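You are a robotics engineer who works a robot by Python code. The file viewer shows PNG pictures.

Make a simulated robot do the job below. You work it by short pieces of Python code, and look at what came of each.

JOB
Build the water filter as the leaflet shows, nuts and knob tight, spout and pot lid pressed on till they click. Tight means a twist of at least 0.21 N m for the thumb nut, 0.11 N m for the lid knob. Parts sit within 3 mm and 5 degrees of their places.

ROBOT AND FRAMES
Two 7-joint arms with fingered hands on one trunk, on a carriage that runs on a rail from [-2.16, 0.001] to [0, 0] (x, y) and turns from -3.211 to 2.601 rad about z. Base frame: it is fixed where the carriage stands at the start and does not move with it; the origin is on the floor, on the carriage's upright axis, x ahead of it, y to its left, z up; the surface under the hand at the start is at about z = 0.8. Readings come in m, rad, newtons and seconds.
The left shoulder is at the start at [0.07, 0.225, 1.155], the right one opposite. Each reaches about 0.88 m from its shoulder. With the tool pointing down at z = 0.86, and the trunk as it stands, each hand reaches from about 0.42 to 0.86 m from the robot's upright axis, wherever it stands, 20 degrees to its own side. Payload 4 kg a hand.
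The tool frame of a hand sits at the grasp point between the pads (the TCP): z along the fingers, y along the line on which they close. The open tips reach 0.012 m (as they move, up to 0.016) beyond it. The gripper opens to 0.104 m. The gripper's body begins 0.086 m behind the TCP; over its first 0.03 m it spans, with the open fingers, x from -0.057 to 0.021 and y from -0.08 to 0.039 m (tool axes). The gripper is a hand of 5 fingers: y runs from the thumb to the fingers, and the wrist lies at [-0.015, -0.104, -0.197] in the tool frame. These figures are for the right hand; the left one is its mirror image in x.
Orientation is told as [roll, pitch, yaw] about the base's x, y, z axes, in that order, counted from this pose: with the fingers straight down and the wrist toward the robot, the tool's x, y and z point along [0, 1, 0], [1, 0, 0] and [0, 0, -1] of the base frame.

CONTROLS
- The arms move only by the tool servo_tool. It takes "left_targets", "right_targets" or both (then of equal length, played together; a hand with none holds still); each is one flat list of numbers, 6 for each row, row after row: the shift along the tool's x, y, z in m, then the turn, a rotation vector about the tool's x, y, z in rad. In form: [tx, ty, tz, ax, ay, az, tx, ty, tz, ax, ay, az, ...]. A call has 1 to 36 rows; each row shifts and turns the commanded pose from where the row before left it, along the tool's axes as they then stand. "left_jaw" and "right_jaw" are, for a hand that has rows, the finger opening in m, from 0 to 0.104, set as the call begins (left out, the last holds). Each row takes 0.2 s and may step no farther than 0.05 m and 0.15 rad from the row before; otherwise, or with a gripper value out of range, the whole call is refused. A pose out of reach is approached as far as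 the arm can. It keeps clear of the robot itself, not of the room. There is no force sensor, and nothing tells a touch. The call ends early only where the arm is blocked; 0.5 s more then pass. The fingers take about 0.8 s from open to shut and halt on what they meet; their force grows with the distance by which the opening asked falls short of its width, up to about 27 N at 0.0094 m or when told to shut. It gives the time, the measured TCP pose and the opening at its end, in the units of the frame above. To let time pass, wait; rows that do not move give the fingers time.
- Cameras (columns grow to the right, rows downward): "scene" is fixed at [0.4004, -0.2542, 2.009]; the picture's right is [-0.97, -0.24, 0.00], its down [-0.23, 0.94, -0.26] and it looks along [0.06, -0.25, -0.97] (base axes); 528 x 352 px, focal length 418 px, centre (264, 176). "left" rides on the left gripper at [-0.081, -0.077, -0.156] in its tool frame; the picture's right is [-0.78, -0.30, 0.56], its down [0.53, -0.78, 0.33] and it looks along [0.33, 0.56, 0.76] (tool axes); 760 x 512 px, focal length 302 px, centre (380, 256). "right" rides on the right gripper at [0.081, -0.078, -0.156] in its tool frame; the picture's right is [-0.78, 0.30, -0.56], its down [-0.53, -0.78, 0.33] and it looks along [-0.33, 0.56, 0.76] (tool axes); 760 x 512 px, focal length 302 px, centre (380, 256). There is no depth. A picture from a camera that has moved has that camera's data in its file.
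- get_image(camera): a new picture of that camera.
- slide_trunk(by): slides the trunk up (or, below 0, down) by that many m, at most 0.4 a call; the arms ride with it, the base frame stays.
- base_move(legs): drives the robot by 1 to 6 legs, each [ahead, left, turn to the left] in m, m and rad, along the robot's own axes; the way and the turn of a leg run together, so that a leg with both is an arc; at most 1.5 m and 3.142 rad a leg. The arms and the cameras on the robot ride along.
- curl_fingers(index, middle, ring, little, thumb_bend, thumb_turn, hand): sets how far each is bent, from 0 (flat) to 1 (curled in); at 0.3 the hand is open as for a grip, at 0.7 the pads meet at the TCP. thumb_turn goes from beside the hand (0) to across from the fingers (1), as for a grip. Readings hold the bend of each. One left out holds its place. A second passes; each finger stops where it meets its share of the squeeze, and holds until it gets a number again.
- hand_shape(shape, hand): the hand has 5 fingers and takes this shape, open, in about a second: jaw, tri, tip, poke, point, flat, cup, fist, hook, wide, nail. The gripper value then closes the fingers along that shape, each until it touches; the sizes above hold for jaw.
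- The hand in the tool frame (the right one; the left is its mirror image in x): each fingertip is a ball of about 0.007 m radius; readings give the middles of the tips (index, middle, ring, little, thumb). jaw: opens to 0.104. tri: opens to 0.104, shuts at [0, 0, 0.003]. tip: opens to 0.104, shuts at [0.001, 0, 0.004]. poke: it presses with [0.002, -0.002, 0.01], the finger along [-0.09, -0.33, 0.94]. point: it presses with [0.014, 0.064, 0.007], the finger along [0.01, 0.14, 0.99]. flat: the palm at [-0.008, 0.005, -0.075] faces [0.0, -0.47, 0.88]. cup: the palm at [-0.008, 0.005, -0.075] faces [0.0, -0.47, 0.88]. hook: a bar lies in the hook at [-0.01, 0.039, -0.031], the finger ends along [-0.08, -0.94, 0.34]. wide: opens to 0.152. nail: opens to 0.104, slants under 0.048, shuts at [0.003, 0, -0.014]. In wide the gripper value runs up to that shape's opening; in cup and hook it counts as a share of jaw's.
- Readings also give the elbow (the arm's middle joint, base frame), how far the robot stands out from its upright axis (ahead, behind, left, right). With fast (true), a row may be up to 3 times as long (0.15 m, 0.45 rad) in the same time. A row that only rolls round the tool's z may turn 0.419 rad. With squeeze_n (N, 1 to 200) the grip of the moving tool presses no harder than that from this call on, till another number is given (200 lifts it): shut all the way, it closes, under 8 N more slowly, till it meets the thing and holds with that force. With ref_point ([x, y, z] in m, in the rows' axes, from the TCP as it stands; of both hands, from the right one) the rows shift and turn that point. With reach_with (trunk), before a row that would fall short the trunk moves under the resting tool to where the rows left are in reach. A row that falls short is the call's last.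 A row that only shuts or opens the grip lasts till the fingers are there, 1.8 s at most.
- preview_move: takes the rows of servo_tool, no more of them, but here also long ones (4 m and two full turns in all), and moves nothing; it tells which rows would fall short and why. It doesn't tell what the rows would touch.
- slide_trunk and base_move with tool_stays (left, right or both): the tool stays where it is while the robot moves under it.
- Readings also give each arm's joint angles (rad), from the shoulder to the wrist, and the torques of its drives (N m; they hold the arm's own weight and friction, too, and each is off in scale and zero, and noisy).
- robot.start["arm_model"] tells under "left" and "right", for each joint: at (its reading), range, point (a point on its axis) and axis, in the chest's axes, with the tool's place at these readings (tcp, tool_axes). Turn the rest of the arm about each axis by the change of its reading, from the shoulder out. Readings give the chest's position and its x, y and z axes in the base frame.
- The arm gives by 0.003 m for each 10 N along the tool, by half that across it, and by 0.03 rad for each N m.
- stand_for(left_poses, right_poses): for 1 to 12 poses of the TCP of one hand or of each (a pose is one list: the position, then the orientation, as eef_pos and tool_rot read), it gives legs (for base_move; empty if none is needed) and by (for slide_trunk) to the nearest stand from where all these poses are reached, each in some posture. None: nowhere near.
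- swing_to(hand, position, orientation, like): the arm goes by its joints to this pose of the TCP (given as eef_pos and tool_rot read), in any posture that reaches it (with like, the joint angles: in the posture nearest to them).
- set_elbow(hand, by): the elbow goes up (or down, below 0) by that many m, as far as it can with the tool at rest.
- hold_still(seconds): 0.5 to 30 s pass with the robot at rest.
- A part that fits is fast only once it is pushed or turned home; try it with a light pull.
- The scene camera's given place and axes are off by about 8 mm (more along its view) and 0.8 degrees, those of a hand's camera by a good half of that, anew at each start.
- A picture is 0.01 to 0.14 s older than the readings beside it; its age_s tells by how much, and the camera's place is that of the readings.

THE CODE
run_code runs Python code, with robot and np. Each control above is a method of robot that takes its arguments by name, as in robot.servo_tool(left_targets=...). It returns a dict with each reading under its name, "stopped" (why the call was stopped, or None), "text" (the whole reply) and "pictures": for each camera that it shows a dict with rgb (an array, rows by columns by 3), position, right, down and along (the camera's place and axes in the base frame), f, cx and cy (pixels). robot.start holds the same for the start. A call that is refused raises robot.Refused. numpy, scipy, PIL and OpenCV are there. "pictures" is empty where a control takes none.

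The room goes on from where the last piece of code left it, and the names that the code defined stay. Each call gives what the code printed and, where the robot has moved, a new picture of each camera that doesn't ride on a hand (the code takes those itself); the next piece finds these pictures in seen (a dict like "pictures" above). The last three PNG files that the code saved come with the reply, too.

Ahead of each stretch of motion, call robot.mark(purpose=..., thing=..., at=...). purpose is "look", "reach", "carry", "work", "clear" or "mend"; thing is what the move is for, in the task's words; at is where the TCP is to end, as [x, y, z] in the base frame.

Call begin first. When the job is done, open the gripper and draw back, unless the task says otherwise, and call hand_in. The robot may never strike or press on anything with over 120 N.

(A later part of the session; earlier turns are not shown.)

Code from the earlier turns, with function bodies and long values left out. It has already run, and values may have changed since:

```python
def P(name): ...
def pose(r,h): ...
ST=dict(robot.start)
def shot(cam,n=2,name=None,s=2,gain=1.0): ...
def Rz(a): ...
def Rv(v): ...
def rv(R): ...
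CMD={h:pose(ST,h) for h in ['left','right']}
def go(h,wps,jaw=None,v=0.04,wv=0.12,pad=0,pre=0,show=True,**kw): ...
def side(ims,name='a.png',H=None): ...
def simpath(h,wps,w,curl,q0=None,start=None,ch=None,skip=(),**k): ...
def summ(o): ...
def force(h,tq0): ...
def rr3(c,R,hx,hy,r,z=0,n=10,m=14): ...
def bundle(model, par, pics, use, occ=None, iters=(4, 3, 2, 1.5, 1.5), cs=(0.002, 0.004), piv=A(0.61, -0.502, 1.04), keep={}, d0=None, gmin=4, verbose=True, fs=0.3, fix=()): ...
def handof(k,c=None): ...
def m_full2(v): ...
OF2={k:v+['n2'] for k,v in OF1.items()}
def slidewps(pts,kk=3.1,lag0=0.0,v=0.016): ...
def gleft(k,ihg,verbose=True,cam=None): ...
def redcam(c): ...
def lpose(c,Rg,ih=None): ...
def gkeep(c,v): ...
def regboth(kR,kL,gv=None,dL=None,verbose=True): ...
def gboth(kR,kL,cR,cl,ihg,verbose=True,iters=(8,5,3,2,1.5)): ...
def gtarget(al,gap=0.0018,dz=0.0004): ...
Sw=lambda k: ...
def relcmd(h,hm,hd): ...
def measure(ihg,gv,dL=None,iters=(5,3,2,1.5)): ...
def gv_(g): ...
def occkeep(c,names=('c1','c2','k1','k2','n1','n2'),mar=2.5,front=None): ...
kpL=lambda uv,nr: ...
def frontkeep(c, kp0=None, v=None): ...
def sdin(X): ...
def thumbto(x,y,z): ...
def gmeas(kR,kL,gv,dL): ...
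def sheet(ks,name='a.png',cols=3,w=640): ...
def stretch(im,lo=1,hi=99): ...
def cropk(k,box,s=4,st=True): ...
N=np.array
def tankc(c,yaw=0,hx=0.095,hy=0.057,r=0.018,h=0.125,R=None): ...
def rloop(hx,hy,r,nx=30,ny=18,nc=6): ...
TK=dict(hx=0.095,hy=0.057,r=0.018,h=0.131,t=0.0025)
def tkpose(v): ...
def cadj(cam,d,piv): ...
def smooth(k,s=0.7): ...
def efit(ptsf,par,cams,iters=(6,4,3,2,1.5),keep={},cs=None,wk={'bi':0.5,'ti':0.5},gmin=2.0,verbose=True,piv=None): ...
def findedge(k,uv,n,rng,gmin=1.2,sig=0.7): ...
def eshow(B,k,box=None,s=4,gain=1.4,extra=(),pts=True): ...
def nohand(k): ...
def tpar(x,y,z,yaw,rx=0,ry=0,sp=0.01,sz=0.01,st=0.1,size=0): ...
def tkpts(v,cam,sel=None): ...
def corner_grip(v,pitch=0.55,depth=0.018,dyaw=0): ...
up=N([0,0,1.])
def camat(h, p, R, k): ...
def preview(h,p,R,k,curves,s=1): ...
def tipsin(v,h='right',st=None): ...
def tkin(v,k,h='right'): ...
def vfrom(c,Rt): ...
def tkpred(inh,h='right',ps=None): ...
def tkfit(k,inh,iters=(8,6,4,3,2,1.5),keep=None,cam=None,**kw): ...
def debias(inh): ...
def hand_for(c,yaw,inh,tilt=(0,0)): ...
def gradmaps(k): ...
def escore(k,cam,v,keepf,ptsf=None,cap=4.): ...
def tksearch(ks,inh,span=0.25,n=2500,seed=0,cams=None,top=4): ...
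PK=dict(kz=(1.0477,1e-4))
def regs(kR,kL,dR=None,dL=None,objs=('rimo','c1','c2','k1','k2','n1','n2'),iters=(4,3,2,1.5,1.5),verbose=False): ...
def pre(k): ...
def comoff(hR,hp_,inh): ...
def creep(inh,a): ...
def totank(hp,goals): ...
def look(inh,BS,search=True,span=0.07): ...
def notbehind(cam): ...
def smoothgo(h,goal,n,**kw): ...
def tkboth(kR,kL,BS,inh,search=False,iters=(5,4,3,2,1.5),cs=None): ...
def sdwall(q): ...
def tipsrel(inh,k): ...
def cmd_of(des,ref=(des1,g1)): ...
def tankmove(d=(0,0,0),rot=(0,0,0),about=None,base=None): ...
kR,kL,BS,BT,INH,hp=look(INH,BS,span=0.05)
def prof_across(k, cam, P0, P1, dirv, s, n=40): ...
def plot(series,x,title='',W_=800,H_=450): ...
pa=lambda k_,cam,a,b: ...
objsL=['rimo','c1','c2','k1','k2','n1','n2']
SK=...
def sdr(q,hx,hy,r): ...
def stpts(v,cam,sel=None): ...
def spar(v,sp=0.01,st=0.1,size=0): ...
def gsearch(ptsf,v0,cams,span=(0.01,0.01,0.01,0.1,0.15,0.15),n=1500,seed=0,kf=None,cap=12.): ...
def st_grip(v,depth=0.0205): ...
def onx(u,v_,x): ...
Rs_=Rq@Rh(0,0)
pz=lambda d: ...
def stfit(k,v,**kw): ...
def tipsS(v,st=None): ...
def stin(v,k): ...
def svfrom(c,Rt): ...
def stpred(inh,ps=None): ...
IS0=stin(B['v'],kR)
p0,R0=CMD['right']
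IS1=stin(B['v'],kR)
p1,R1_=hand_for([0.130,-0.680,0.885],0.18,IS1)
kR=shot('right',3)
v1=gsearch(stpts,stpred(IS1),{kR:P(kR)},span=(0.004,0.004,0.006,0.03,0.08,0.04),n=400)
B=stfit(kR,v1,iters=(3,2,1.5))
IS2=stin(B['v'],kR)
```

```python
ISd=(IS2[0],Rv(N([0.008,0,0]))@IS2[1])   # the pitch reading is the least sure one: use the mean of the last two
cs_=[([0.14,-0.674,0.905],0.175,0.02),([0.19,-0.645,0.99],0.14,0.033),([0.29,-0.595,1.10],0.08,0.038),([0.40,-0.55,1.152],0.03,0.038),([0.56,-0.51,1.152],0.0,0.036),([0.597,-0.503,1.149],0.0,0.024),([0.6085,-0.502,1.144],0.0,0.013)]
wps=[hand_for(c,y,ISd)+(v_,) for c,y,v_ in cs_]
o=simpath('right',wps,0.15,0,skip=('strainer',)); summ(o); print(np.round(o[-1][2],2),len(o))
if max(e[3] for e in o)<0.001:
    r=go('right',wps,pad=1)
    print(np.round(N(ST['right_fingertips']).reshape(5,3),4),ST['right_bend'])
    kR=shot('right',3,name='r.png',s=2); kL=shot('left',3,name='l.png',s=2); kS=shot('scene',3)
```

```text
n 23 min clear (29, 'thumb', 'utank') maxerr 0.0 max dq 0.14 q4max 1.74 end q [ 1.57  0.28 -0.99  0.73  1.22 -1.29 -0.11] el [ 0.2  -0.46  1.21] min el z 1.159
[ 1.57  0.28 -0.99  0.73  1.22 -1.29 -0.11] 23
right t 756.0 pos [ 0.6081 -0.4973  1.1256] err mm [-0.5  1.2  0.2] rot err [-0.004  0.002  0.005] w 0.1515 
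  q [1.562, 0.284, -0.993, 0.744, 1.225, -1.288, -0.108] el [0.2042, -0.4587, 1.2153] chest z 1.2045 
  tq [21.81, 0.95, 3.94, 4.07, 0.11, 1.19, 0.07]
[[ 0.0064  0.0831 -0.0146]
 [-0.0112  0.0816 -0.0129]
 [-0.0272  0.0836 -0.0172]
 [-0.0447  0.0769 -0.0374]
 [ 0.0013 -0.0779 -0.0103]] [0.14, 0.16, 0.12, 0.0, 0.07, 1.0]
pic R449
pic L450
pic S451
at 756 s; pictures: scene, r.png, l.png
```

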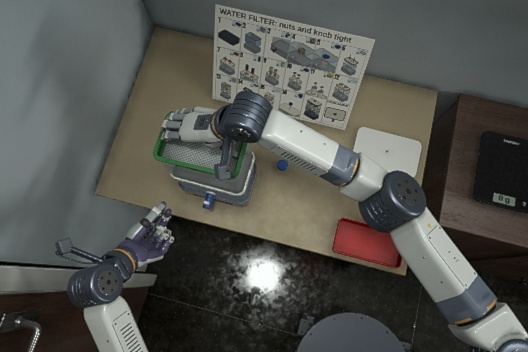

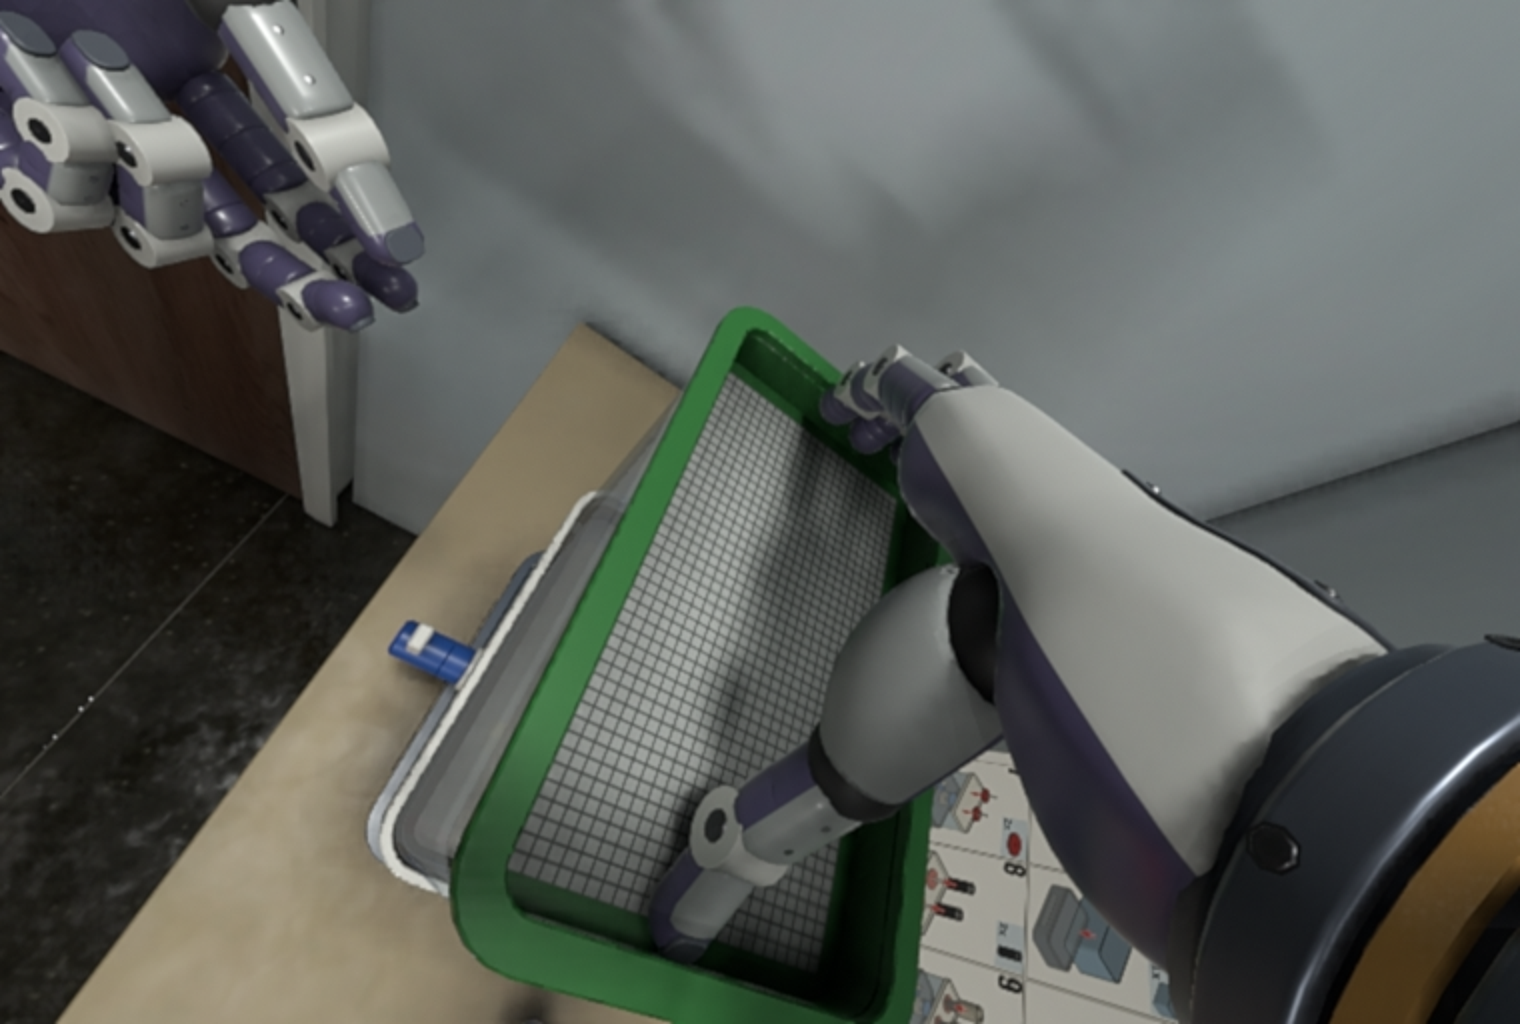

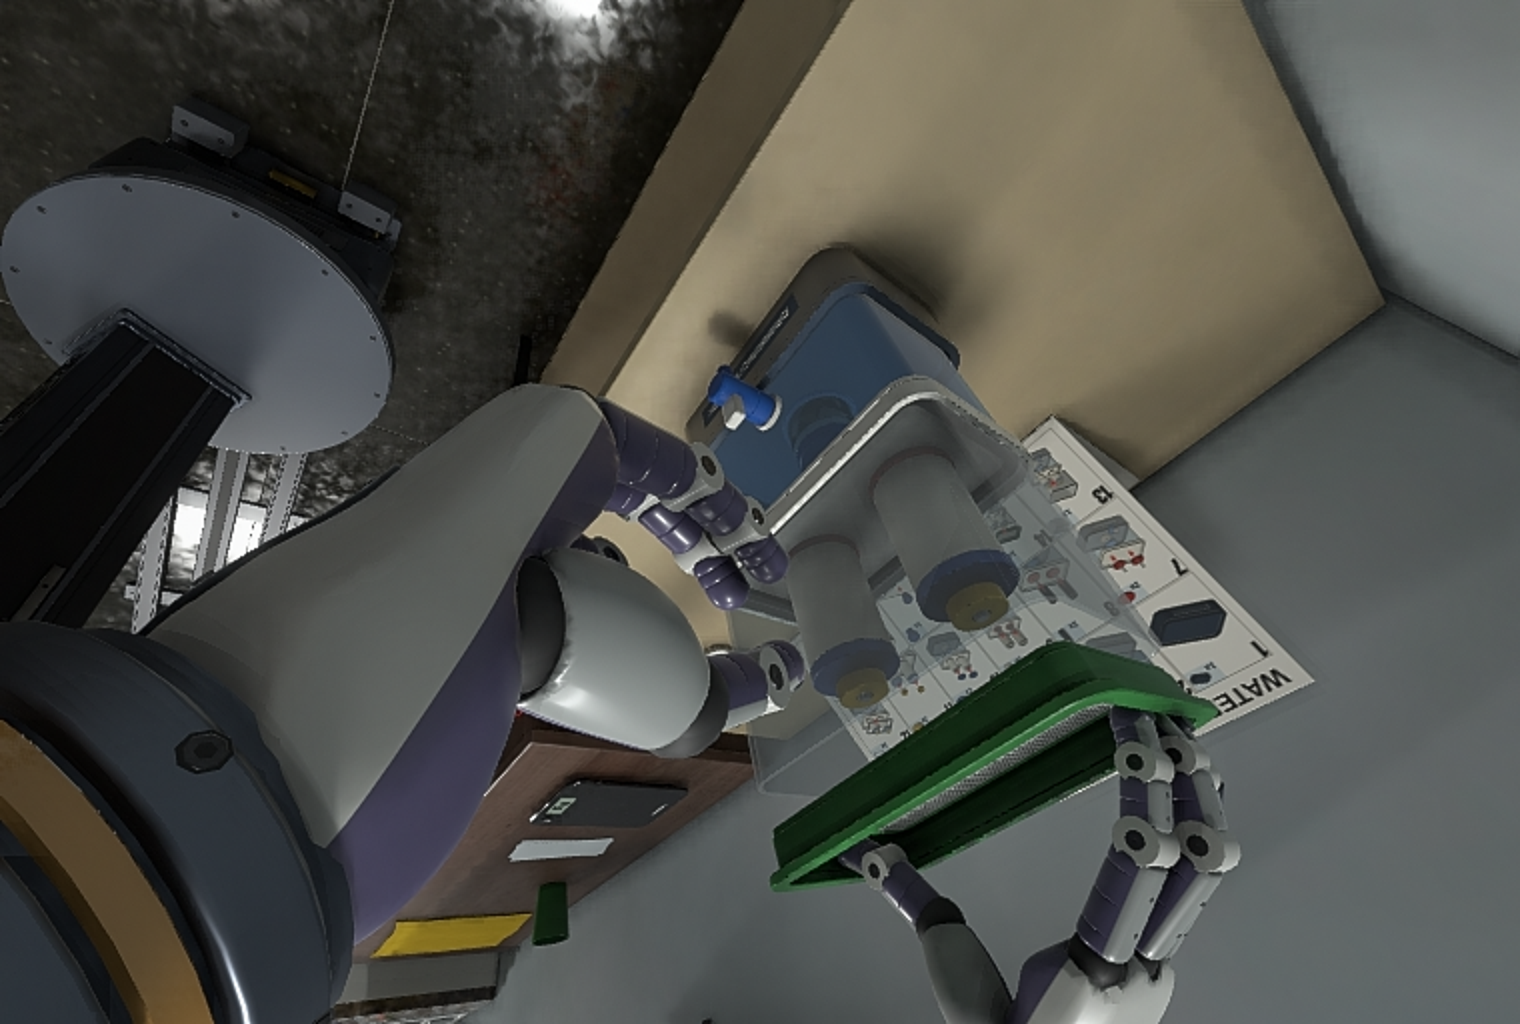

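```python
dL0=N([1.4,1.4,-0.4,5.,0.3,20.8])*1e-3
BL=bundle(m_full2,PK,['L443'],{'L443':objsL},OF2,d0={'L443':dL0},cs=(0.004,0.004),verbose=True,iters=(4,3,2,1.5))
cL443=BL['C']['L443']
TV=dict(x=0.6097,y=-0.5013,z=0.970,yaw=0.018,rx=-0.003,ry=-0.003,**TK)
kf_={'L443':(lambda X,uv,K,a=nohand('L443'),b=notbehind(cL443): a(X,uv,K)&b(X,uv,K)),
     'L441':(lambda X,uv,K,a=nohand('L441'),b=notbehind(BS['C']['L441']): a(X,uv,K)&b(X,uv,K)),
     'R440':(lambda X,uv,K,a=nohand('R440'),b=notbehind(BS['C']['R440']): a(X,uv,K)&b(X,uv,K))}
par=tpar(TV['x'],TV['y'],TV['z'],TV['yaw'],0,0,sp=0.002,sz=0.003,st=0.004); par['hx']=(0.095,0.001); par['hy']=(0.057,0.001); par['r']=(0.0155,0.001)
BT2=efit(tkpts,par,{'L443':cL443,'L441':BS['C']['L441'],'R440':BS['C']['R440']},keep=kf_,iters=(3,2,1.5,1.5),cs={q:(0.0005,0.003) for q in kf_},piv=N([0.6087,-0.502,1.0]))
eshow(BT2,'L443',s=5).save('a.png')
```

```text
kz=1.0475±0.0001
{'L443': [0.7, 2.0, -0.2, 1.3, 0.9, 19.9]} [('L443', 'rimo', 116, 0.17), ('L443', 'c1', 43, 0.14), ('L443', 'c2', 50, 0.16), ('L443', 'k1', 58, 0.18), ('L443', 'k2', 69, 0.15), ('L443', 'n1', 42, 0.29), ('L443', 'n2', 52, 0.17)]
x=0.6095(0.4) y=-0.5018(0.5) z=0.9699(0.3) yaw=0.0138(3.8) rx=-0.0017(2.0) ry=-0.0021(1.8) hx=0.0952(0.2) hy=0.0579(0.3) r=0.0161(0.7)
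{'L443': (165, 0.23), 'L441': (159, 0.2), 'R440': (122, 0.21)}
L443 [-0.0001 -0.0004  0.0008  0.0002 -0.0007 -0.0007]
L441 [-0.0002  0.0001 -0.0001 -0.      0.0016 -0.0003]
R440 [ 0.0003  0.0003 -0.0007  0.0008  0.0004  0.0009]
at 756 s; pictures: a.png
```

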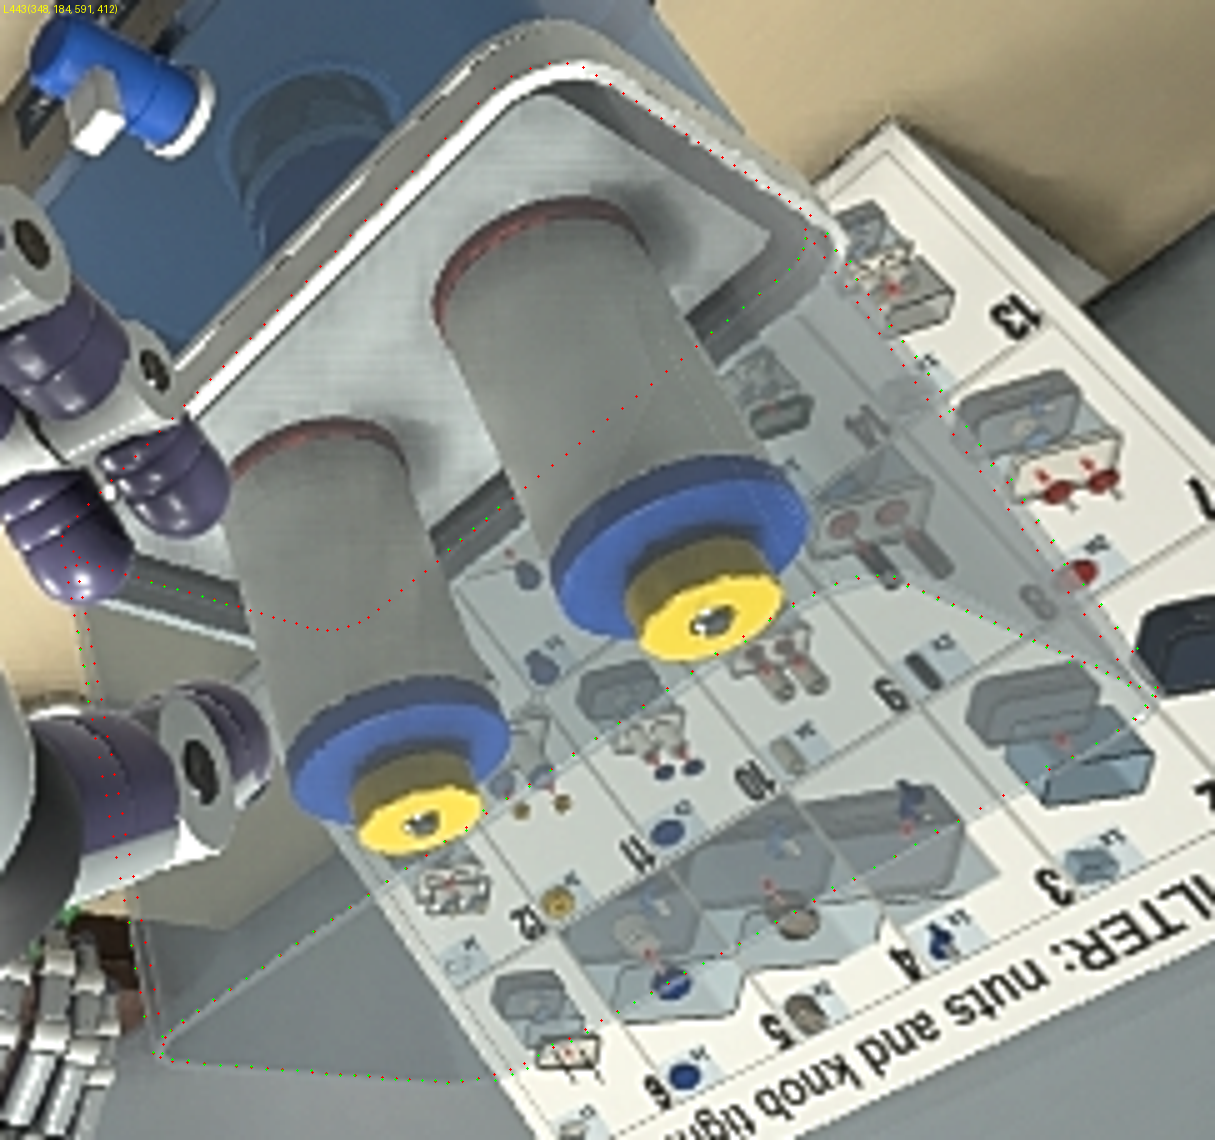

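```python
TV=dict(BT2['v']); TK.update({n:TV[n] for n in ('hx','hy','r')}); cL443=BT2['C']['L443']
ctop=tkpose(TV)[0]+tkpose(TV)[1]@N([0,0,TK['h']]); print(ctop)
def regpts(v,cam,sel=None):
    new=sel is None; X,T,K,s1=tkpts(TV,cam,None if new else sel['t'])
    o,t=rloop(0.1007,0.0629,0.0216); nrm=np.c_[t[:,1],-t[:,0]]; Xr=np.c_[o+N([0.6087,-0.502]),np.full(len(o),0.975)]
    oi,ti=rloop(0.0969,0.0591,0.0178); Xi=np.c_[oi+N([0.6087,-0.502]),np.full(len(oi),0.975)]
    if new:
        f_=((N(cam['position'])[:2]-Xr[:,:2])*nrm).sum(1)>0; sel=dict(t=s1,f=f_)
    K=np.where(np.isin(K,['bi','bo']),'x',K)
    return np.vstack([X,Xr,Xi]),np.vstack([T,np.c_[t,0*t[:,0]],np.c_[ti,0*t[:,0]]]),np.r_[K,np.where(sel['f'],'ro','x'),np.where(sel['f'],'ri','x')],sel
def hidden_by(v,hx,hy,r,z0,z1,cam,m=0.003):
    c,Rt=tkpose(v); o_=(N(cam['position'])-c)@Rt
    def f_(X,uv,K):
        Y=(X-c)@Rt; ok=np.ones(len(X),bool)
        for z in np.linspace(z0,z1,5):
            s=(z-Y[:,2])/(o_[2]-Y[:,2]); Q=Y+(o_-Y)*s[:,None]; ok&=~((s>0.003)&(s<1)&(sdr(Q,hx,hy,r)<m))
        return ok
    return f_
DUM=dict(x=(0.6087,1e-6),y=(-0.502,0),z=(1.04,0))
def regcam(k,cam,occ=None,cs=(0.003,0.002),iters=(4,3,2,1.5),verbose=True):
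    nh=nohand(k); kf={k:(lambda X,uv,K: nh(X,uv,K)&(occ(X,uv,K) if occ else True))}
    return efit(regpts,DUM,{k:cam},keep=kf,cs={k:cs},iters=iters,piv=N([0.6087,-0.502,1.06]),wk={'ti':0.7,'w':0.5,'ri':0.5},verbose=verbose)
def likecam(k,k0,cam0):
    # camera of picture k with the same world-frame correction as cam0 has for picture k0
    a=P(k0); b=P(k); Ra=np.c_[a['right'],a['down'],a['along']]; Rc=np.c_[cam0['right'],cam0['down'],cam0['along']]; M=Rc@Ra.T
    c=dict(b); c['position']=N(cam0['position'])+M@(N(b['position'])-N(a['position']))
    for n in ('right','down','along'): c[n]=M@N(b[n])
    return c
cR0=likecam(kR,'R440',BT2['C']['R440']); cL0=likecam(kL,'L443',cL443)
hp=handof(kR,cR0); sv=svfrom(hp[0]+hp[1]@ISd[0],hp[1]@ISd[1]); print({n:round(sv[n],4) for n in ('x','y','z','yaw','rx','ry')})
def stocc(sv,cam):
    a=hidden_by(sv,SK['hx'],SK['hy'],SK['r'],-0.004,0,cam); b=hidden_by(sv,SK['bx'],SK['by'],SK['rb'],-0.026,-0.004,cam); return lambda X,uv,K:a(X,uv,K)&b(X,uv,K)
RL_=regcam(kL,cL0,stocc(sv,cL0),cs=(0.002,0.001)); RR_=regcam(kR,cR0,stocc(sv,cR0),cs=(0.002,0.003),iters=(6,4,3,2,1.5))
side([eshow(RL_,kL,s=4),eshow(RR_,kR,s=3.5)],'a.png',H=950)
```

```text
[ 0.6092 -0.5015  1.1032]
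{'x': np.float64(0.6101), 'y': np.float64(-0.5007), 'z': np.float64(1.1416), 'yaw': np.float64(0.0255), 'rx': np.float64(-0.0009), 'ry': np.float64(0.0047)}
x=0.6087(0.0)
{'L450': (185, 0.27)}
L450 [0.0004 0.0012 0.0003 0.0006 0.0003 0.0002]
x=0.6087(0.0)
{'R449': (119, 0.18)}
R449 [ 0.0007  0.0002  0.0018 -0.0031 -0.0004  0.0007]
at 756 s; pictures: a.png
```

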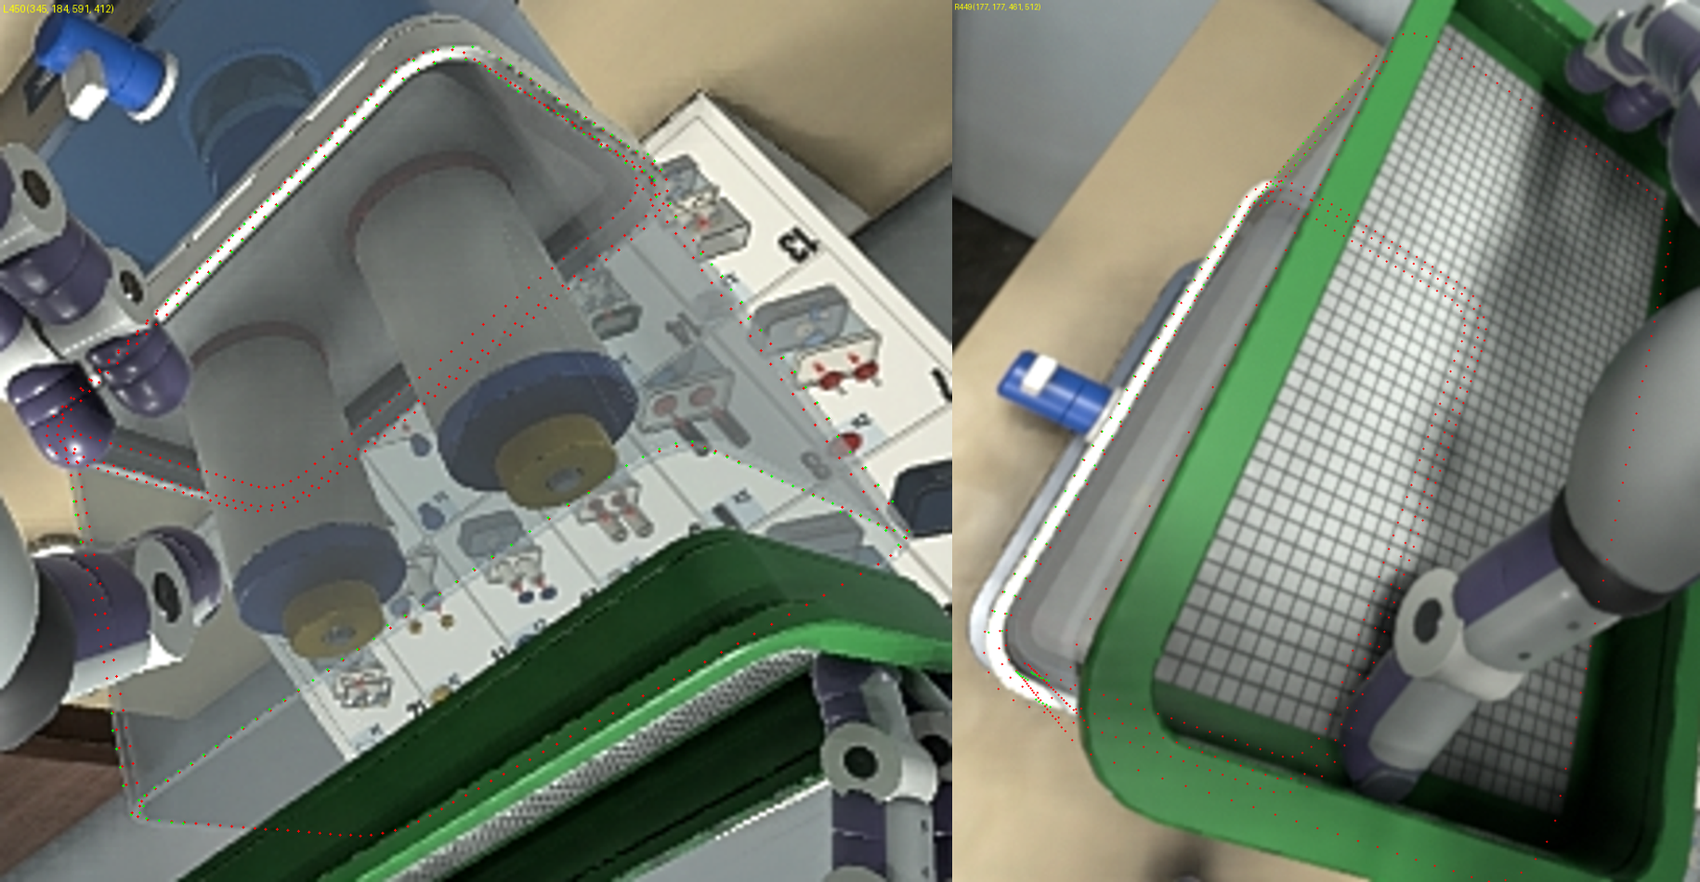

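```python
cL=RL_['C'][kL]; cRr=RR_['C'][kR]
v1=gsearch(stpts,sv,{kL:cL,kR:cRr},span=(0.004,0.004,0.005,0.02,0.05,0.03),n=400)
par=spar(v1,sp=0.005,st=0.05); 
for n_ in ('bx','by','rb','H','tf'): par[n_]=(SK[n_],0.002)
kf_={kR:nohand(kR),kL:(lambda X,uv,K,a=nohand(kL): a(X,uv,K)|(K=='bo')|(K=='fb'))}
B=efit(stpts,par,{kL:cL,kR:cRr},keep=kf_,cs={kR:(0.001,0.003),kL:(0.0003,0.001)},gmin=4,wk={},iters=(4,3,2,1.5),piv=N([0.6087,-0.502,1.1]))
def stoff(v):
    c,Rt=tkpose(v); cor=N([[sx*0.085,sy*0.047,-v['H']] for sx,sy in [(-1,1),(1,1),(1,-1),(-1,-1)]])
    tgt=ctop+(cor*[1,1,0])@Rz(TV['yaw']).T; print('body bottom corners vs tank mouth (mm):',np.round((cor@Rt.T+c-tgt)*1e3,1).tolist())
stoff(B['v'])
eshow(B,kL,s=6).save('a.png')
```

```text
[3868, 3852, 3824, 3797] [0.0003 0.0011 0.0037 0.0059 0.0549 0.0227]
x=0.6101(0.4) y=-0.4996(0.5) z=1.1454(0.3) yaw=0.0273(2.7) rx=0.0531(1.4) ry=0.0289(1.5) tf=0.0044(0.1) bx=0.0895(0.4) by=0.0525(1.1) rb=0.0121(1.2) H=0.0241(0.4)
{'L450': (226, 0.19), 'R449': (114, 0.26)}
L450 [ 0.0001 -0.     -0.0001 -0.      0.0002  0.0001]
R449 [-0.0007  0.0003  0.0008  0.0004 -0.0017 -0.0005]
body bottom corners vs tank mouth (mm): [[-0.3, 1.9, 23.1], [-0.4, 4.3, 18.2], [0.8, 4.5, 13.2], [0.9, 2.1, 18.1]]
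at 756 s; pictures: a.png
```

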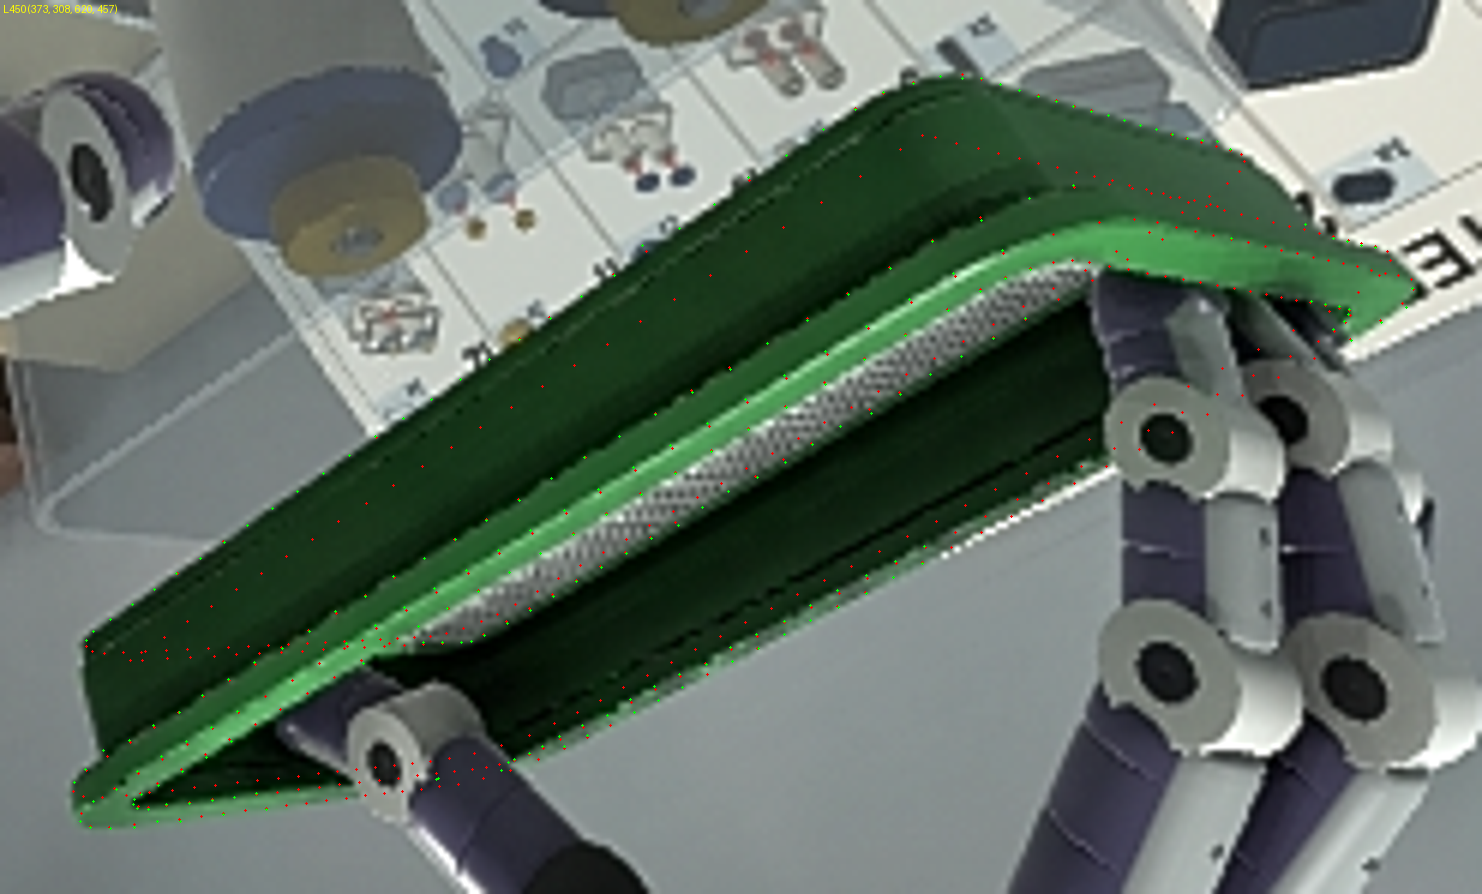

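```python
SK.update({n_:B['v'][n_] for n_ in ('bx','by','rb','H','tf')})
hp=handof(kR,B['C'][kR]); c_,Rt_=tkpose(B['v']); IS3=(hp[1].T@(c_-hp[0]),hp[1].T@Rt_)
print(np.round(rv(IS3[1]@IS0[1].T),3),np.round(IS3[0]-IS0[0],4))
goal=relcmd('right',hp,hand_for(ctop+up*(SK['H']+0.003),TV['yaw'],IS3))
p0,R0=CMD['right']; print(goal[0]-p0,rv(goal[1]@R0.T))
r=smoothgo('right',goal,5,pad=0)
def stlook(inh,prevR,prevL):
    kR=shot('right',2); kL=shot('left',3)
    cR0=likecam(kR,*prevR); cL0=likecam(kL,*prevL)
    hp=handof(kR,cR0); sv=svfrom(hp[0]+hp[1]@inh[0],hp[1]@inh[1])
    a=regcam(kL,cL0,stocc(sv,cL0),cs=(0.002,0.001),verbose=False); b=regcam(kR,cR0,stocc(sv,cR0),cs=(0.002,0.003),verbose=False)
    cL,cR_=a['C'][kL],b['C'][kR]
    v1=gsearch(stpts,sv,{kL:cL,kR:cR_},span=(0.003,0.003,0.004,0.015,0.04,0.025),n=250)
    kf_={kR:nohand(kR),kL:(lambda X,uv,K,a=nohand(kL): a(X,uv,K)|(K=='bo')|(K=='fb'))}
    B=efit(stpts,spar(v1,sp=0.005,st=0.05),{kL:cL,kR:cR_},keep=kf_,cs={kR:(0.001,0.003),kL:(0.0003,0.001)},gmin=4,wk={},iters=(3,2,1.5),piv=N([0.6087,-0.502,1.1]))
    stoff(B['v']); hp=handof(kR,B['C'][kR]); c_,Rt_=tkpose(B['v']); inh=(hp[1].T@(c_-hp[0]),hp[1].T@Rt_)
    print('in hand',np.round(rv(inh[1]@IS0[1].T),3),np.round(inh[0]-IS0[0],4))
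    return kR,kL,B,inh,hp
kR,kL,B,IS4,hp=stlook(IS3,(kR,B['C'][kR]),(kL,B['C'][kL]))
eshow(B,kL,s=6,extra=[rr3(ctop,Rz(TV['yaw']),TK['hx'],TK['hy'],TK['r'],0)]).save('a.png')
```

```text
[0.003 0.035 0.008] [ 0.0006  0.0008 -0.0003]
[-0.0004 -0.0029 -0.0152] [-0.0533 -0.0286 -0.0138]
right t 757.6 pos [ 0.608  -0.5008  1.1115] err mm [-0.2  0.6  1.3] rot err [ 0.002 -0.004  0.002] w 0.1515 
  q [1.513, 0.332, -1.011, 0.86, 1.171, -1.237, -0.045] el [0.1938, -0.4716, 1.1951] chest z 1.2045 
  tq [22.81, 0.22, 4.67, 3.26, 0.17, 1.05, -0.01]
pic R452
pic L453
[3963, 3933, 3916, 3909] [ 0.0022 -0.001  -0.0002  0.0042 -0.0095 -0.0011]
x=0.6097(0.3) y=-0.5015(0.4) z=1.1301(0.3) yaw=0.0126(2.3) rx=0.0006(1.3) ry=-0.0027(1.4)
{'L453': (246, 0.16), 'R452': (105, 0.28)}
L453 [-0.     -0.0001  0.0001 -0.0002 -0.0001  0.0001]
R452 [ 0.0001  0.001  -0.0006  0.0015  0.0009 -0.0006]
body bottom corners vs tank mouth (mm): [[0.6, 0.1, 2.6], [0.6, -0.1, 3.0], [0.5, -0.1, 3.0], [0.5, 0.1, 2.5]]
in hand [0.006 0.03  0.005] [-0.0003  0.0023  0.0011]
at 758 s; pictures: scene, a.png
```

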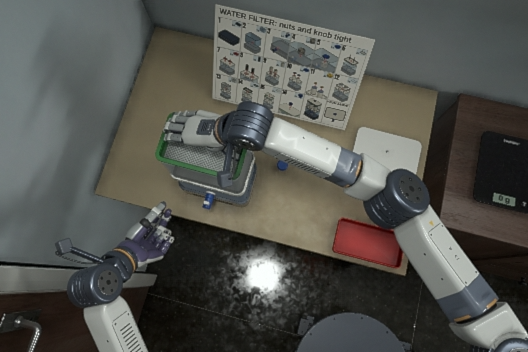

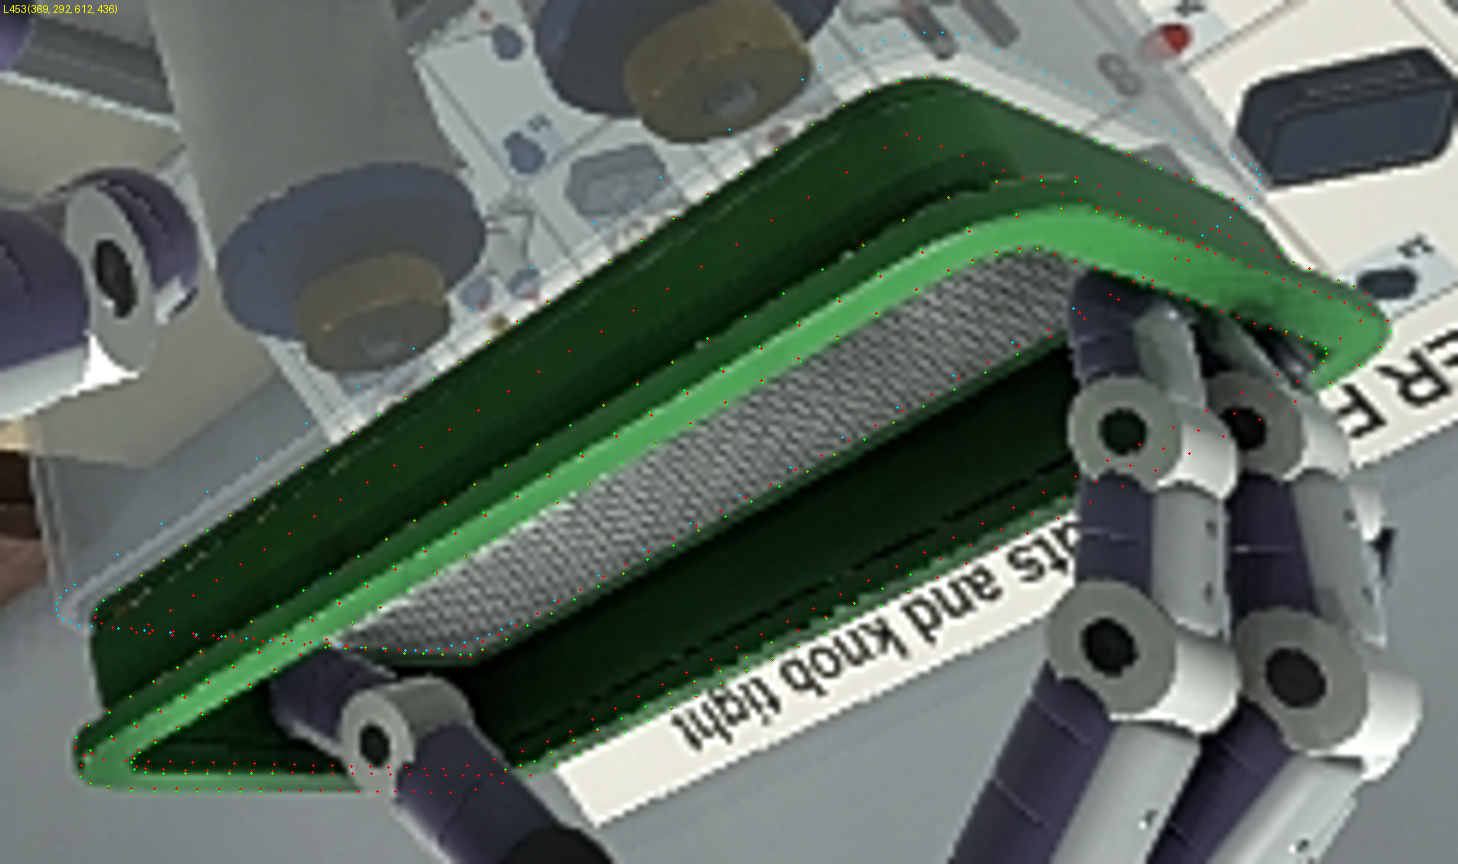

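```python
p0,R0=CMD['right']; tq_=N(ST['right_joint torques'])
r=go('right',[(p0+N([-0.0004,0,-0.008]),R0,0.004),(p0+N([-0.0004,0,-0.018]),R0,0.005),(p0+N([-0.0004,0,-0.0222]),R0,0.003)],pad=0)
print('F',force('right',tq_))
kR,kL,B,IS5,hp=stlook(IS4,(kR,B['C'][kR]),(kL,B['C'][kL]))
print('flange bottom above tank top',B['v']['z']-SK['tf']-ctop[2])
eshow(B,kL,s=6,extra=[rr3(ctop,Rz(TV['yaw']),TK['hx'],TK['hy'],TK['r'],0)]).save('a.png')
```

```text
right t 759.5 pos [ 0.608  -0.4995  1.099 ] err mm [ 0.2  1.9 11. ] rot err [ 0.    -0.012 -0.   ] w 0.1521 
  q [1.503, 0.344, -1.045, 0.876, 1.19, -1.204, -0.031] el [0.1883, -0.4742, 1.191] chest z 1.2034 
  tq [11.7, 0.93, 0.28, 1.6, 0.03, -1.05, -0.07]
F [ 3.5881 -0.9673 14.7046]
pic R454
pic L455
[3055, 3025, 3004, 2725] [-0.0001 -0.0001  0.0007 -0.0014 -0.0834  0.0167]
x=0.6104(0.4) y=-0.5013(0.5) z=1.1189(0.3) yaw=0.0149(2.8) rx=-0.1025(1.8) ry=-0.0021(1.9)
{'L455': (184, 0.45), 'R454': (105, 0.25)}
L455 [-0.      0.0001 -0.0001 -0.0002 -0.0001  0.0002]
R454 [ 0.0004 -0.0011  0.0006  0.0021  0.0012 -0.0014]
body bottom corners vs tank mouth (mm): [[1.3, -2.6, -13.2], [1.3, -2.4, -12.9], [1.4, -1.9, -3.2], [1.4, -2.1, -3.6]]
in hand [ 0.008 -0.073 -0.004] [0.0003 0.002  0.0028]
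flange bottom above tank top 0.011321975332286405
at 760 s; pictures: scene, a.png
```

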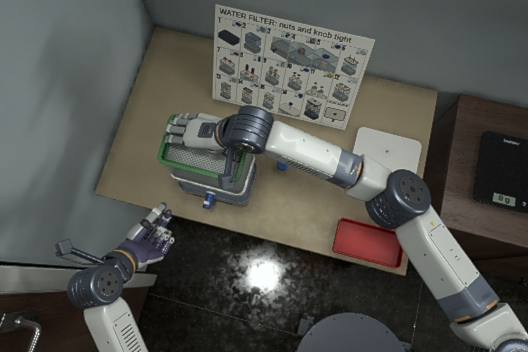

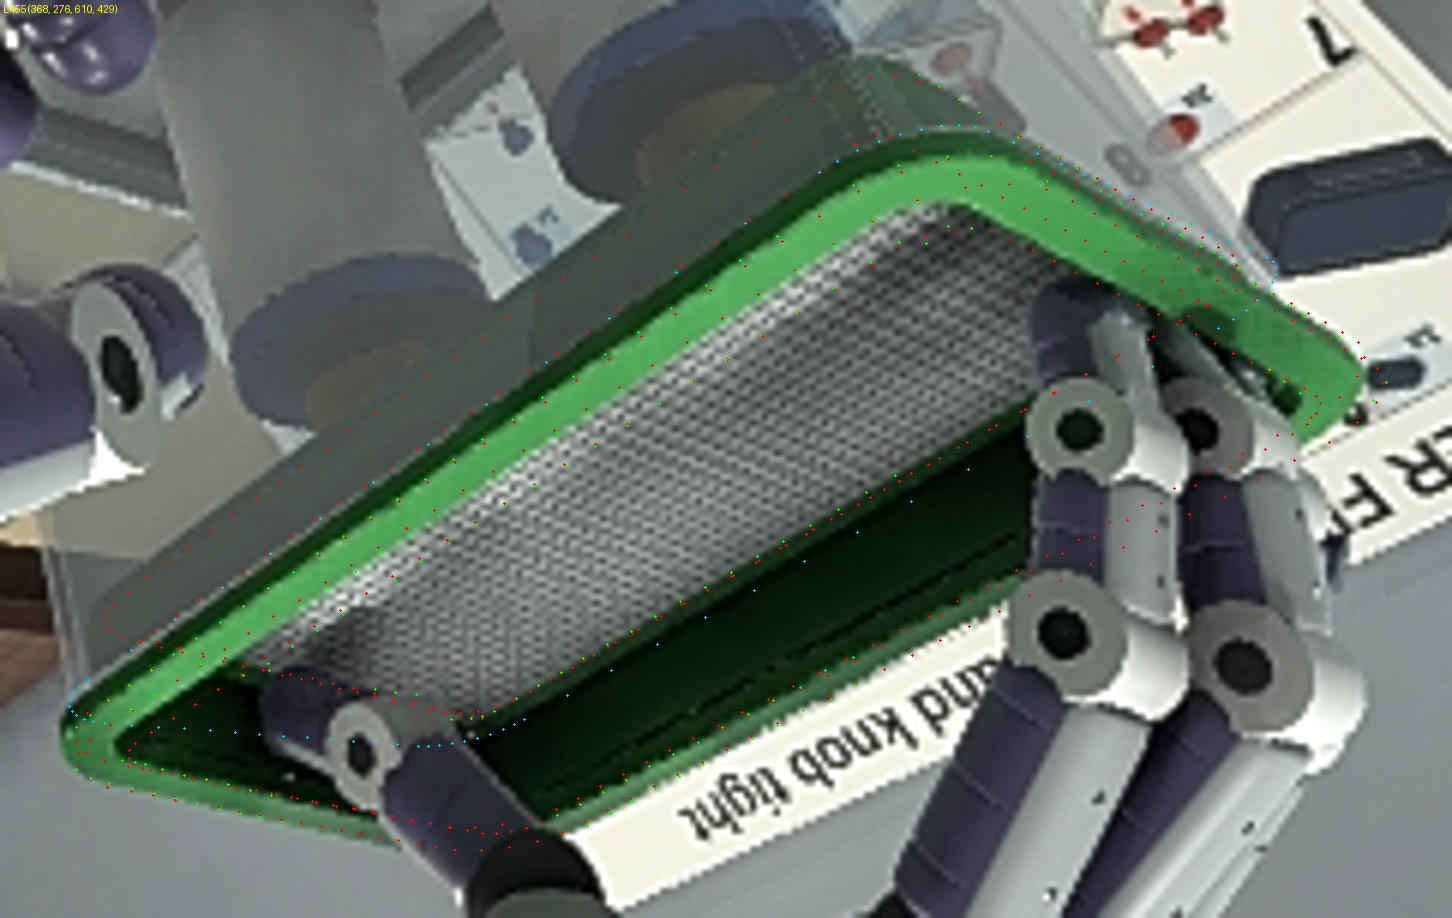

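```python
cams={kL:B['C'][kL],kR:B['C'][kR]}
v1=gsearch(stpts,B['v'],cams,span=(0.003,0.005,0.005,0.02,0.08,0.025),n=800)
kf_={kR:nohand(kR),kL:(lambda X,uv,K,a=nohand(kL): a(X,uv,K)|(K=='bo')|(K=='fb'))}
B=efit(stpts,spar(v1,sp=0.005,st=0.05),cams,keep=kf_,cs={kR:(0.001,0.003),kL:(0.0003,0.001)},gmin=4,wk={},iters=(3,2,1.5),piv=N([0.6087,-0.502,1.1]))
stoff(B['v']); print(np.round(N(ST['right_fingertips']).reshape(5,3),4))
eshow(B,kL,s=6,extra=[rr3(ctop,Rz(TV['yaw']),TK['hx'],TK['hy'],TK['r'],0)]).save('a.png')
eshow(B,kR,s=3,box=(150,140,520,512),extra=[rr3(ctop,Rz(TV['yaw']),TK['hx'],TK['hy'],TK['r'],0)]).save('b.png')
```

```text
[3444, 3437, 3304, 3140] [-0.0022 -0.0004 -0.0028 -0.0127 -0.0283  0.0169]
x=0.6089(0.3) y=-0.5005(0.4) z=1.1169(0.3) yaw=0.0065(2.3) rx=-0.1342(1.6) ry=0.0153(1.6)
{'L455': (216, 0.21), 'R454': (101, 0.18)}
L455 [-0.0001 -0.0001 -0.0001  0.      0.0001  0.    ]
R454 [ 0.0009  0.0013  0.0012 -0.0002 -0.001  -0.0003]
body bottom corners vs tank mouth (mm): [[-0.4, -1.9, -15.2], [-0.4, -3.3, -17.8], [-1.0, -2.5, -5.2], [-1.0, -1.1, -2.6]]
[[ 0.0059  0.082  -0.0132]
 [-0.0112  0.0816 -0.0129]
 [-0.0276  0.0826 -0.018 ]
 [-0.0447  0.0769 -0.0374]
 [ 0.0008 -0.0779 -0.0114]]
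at 760 s; pictures: a.png, b.png
```

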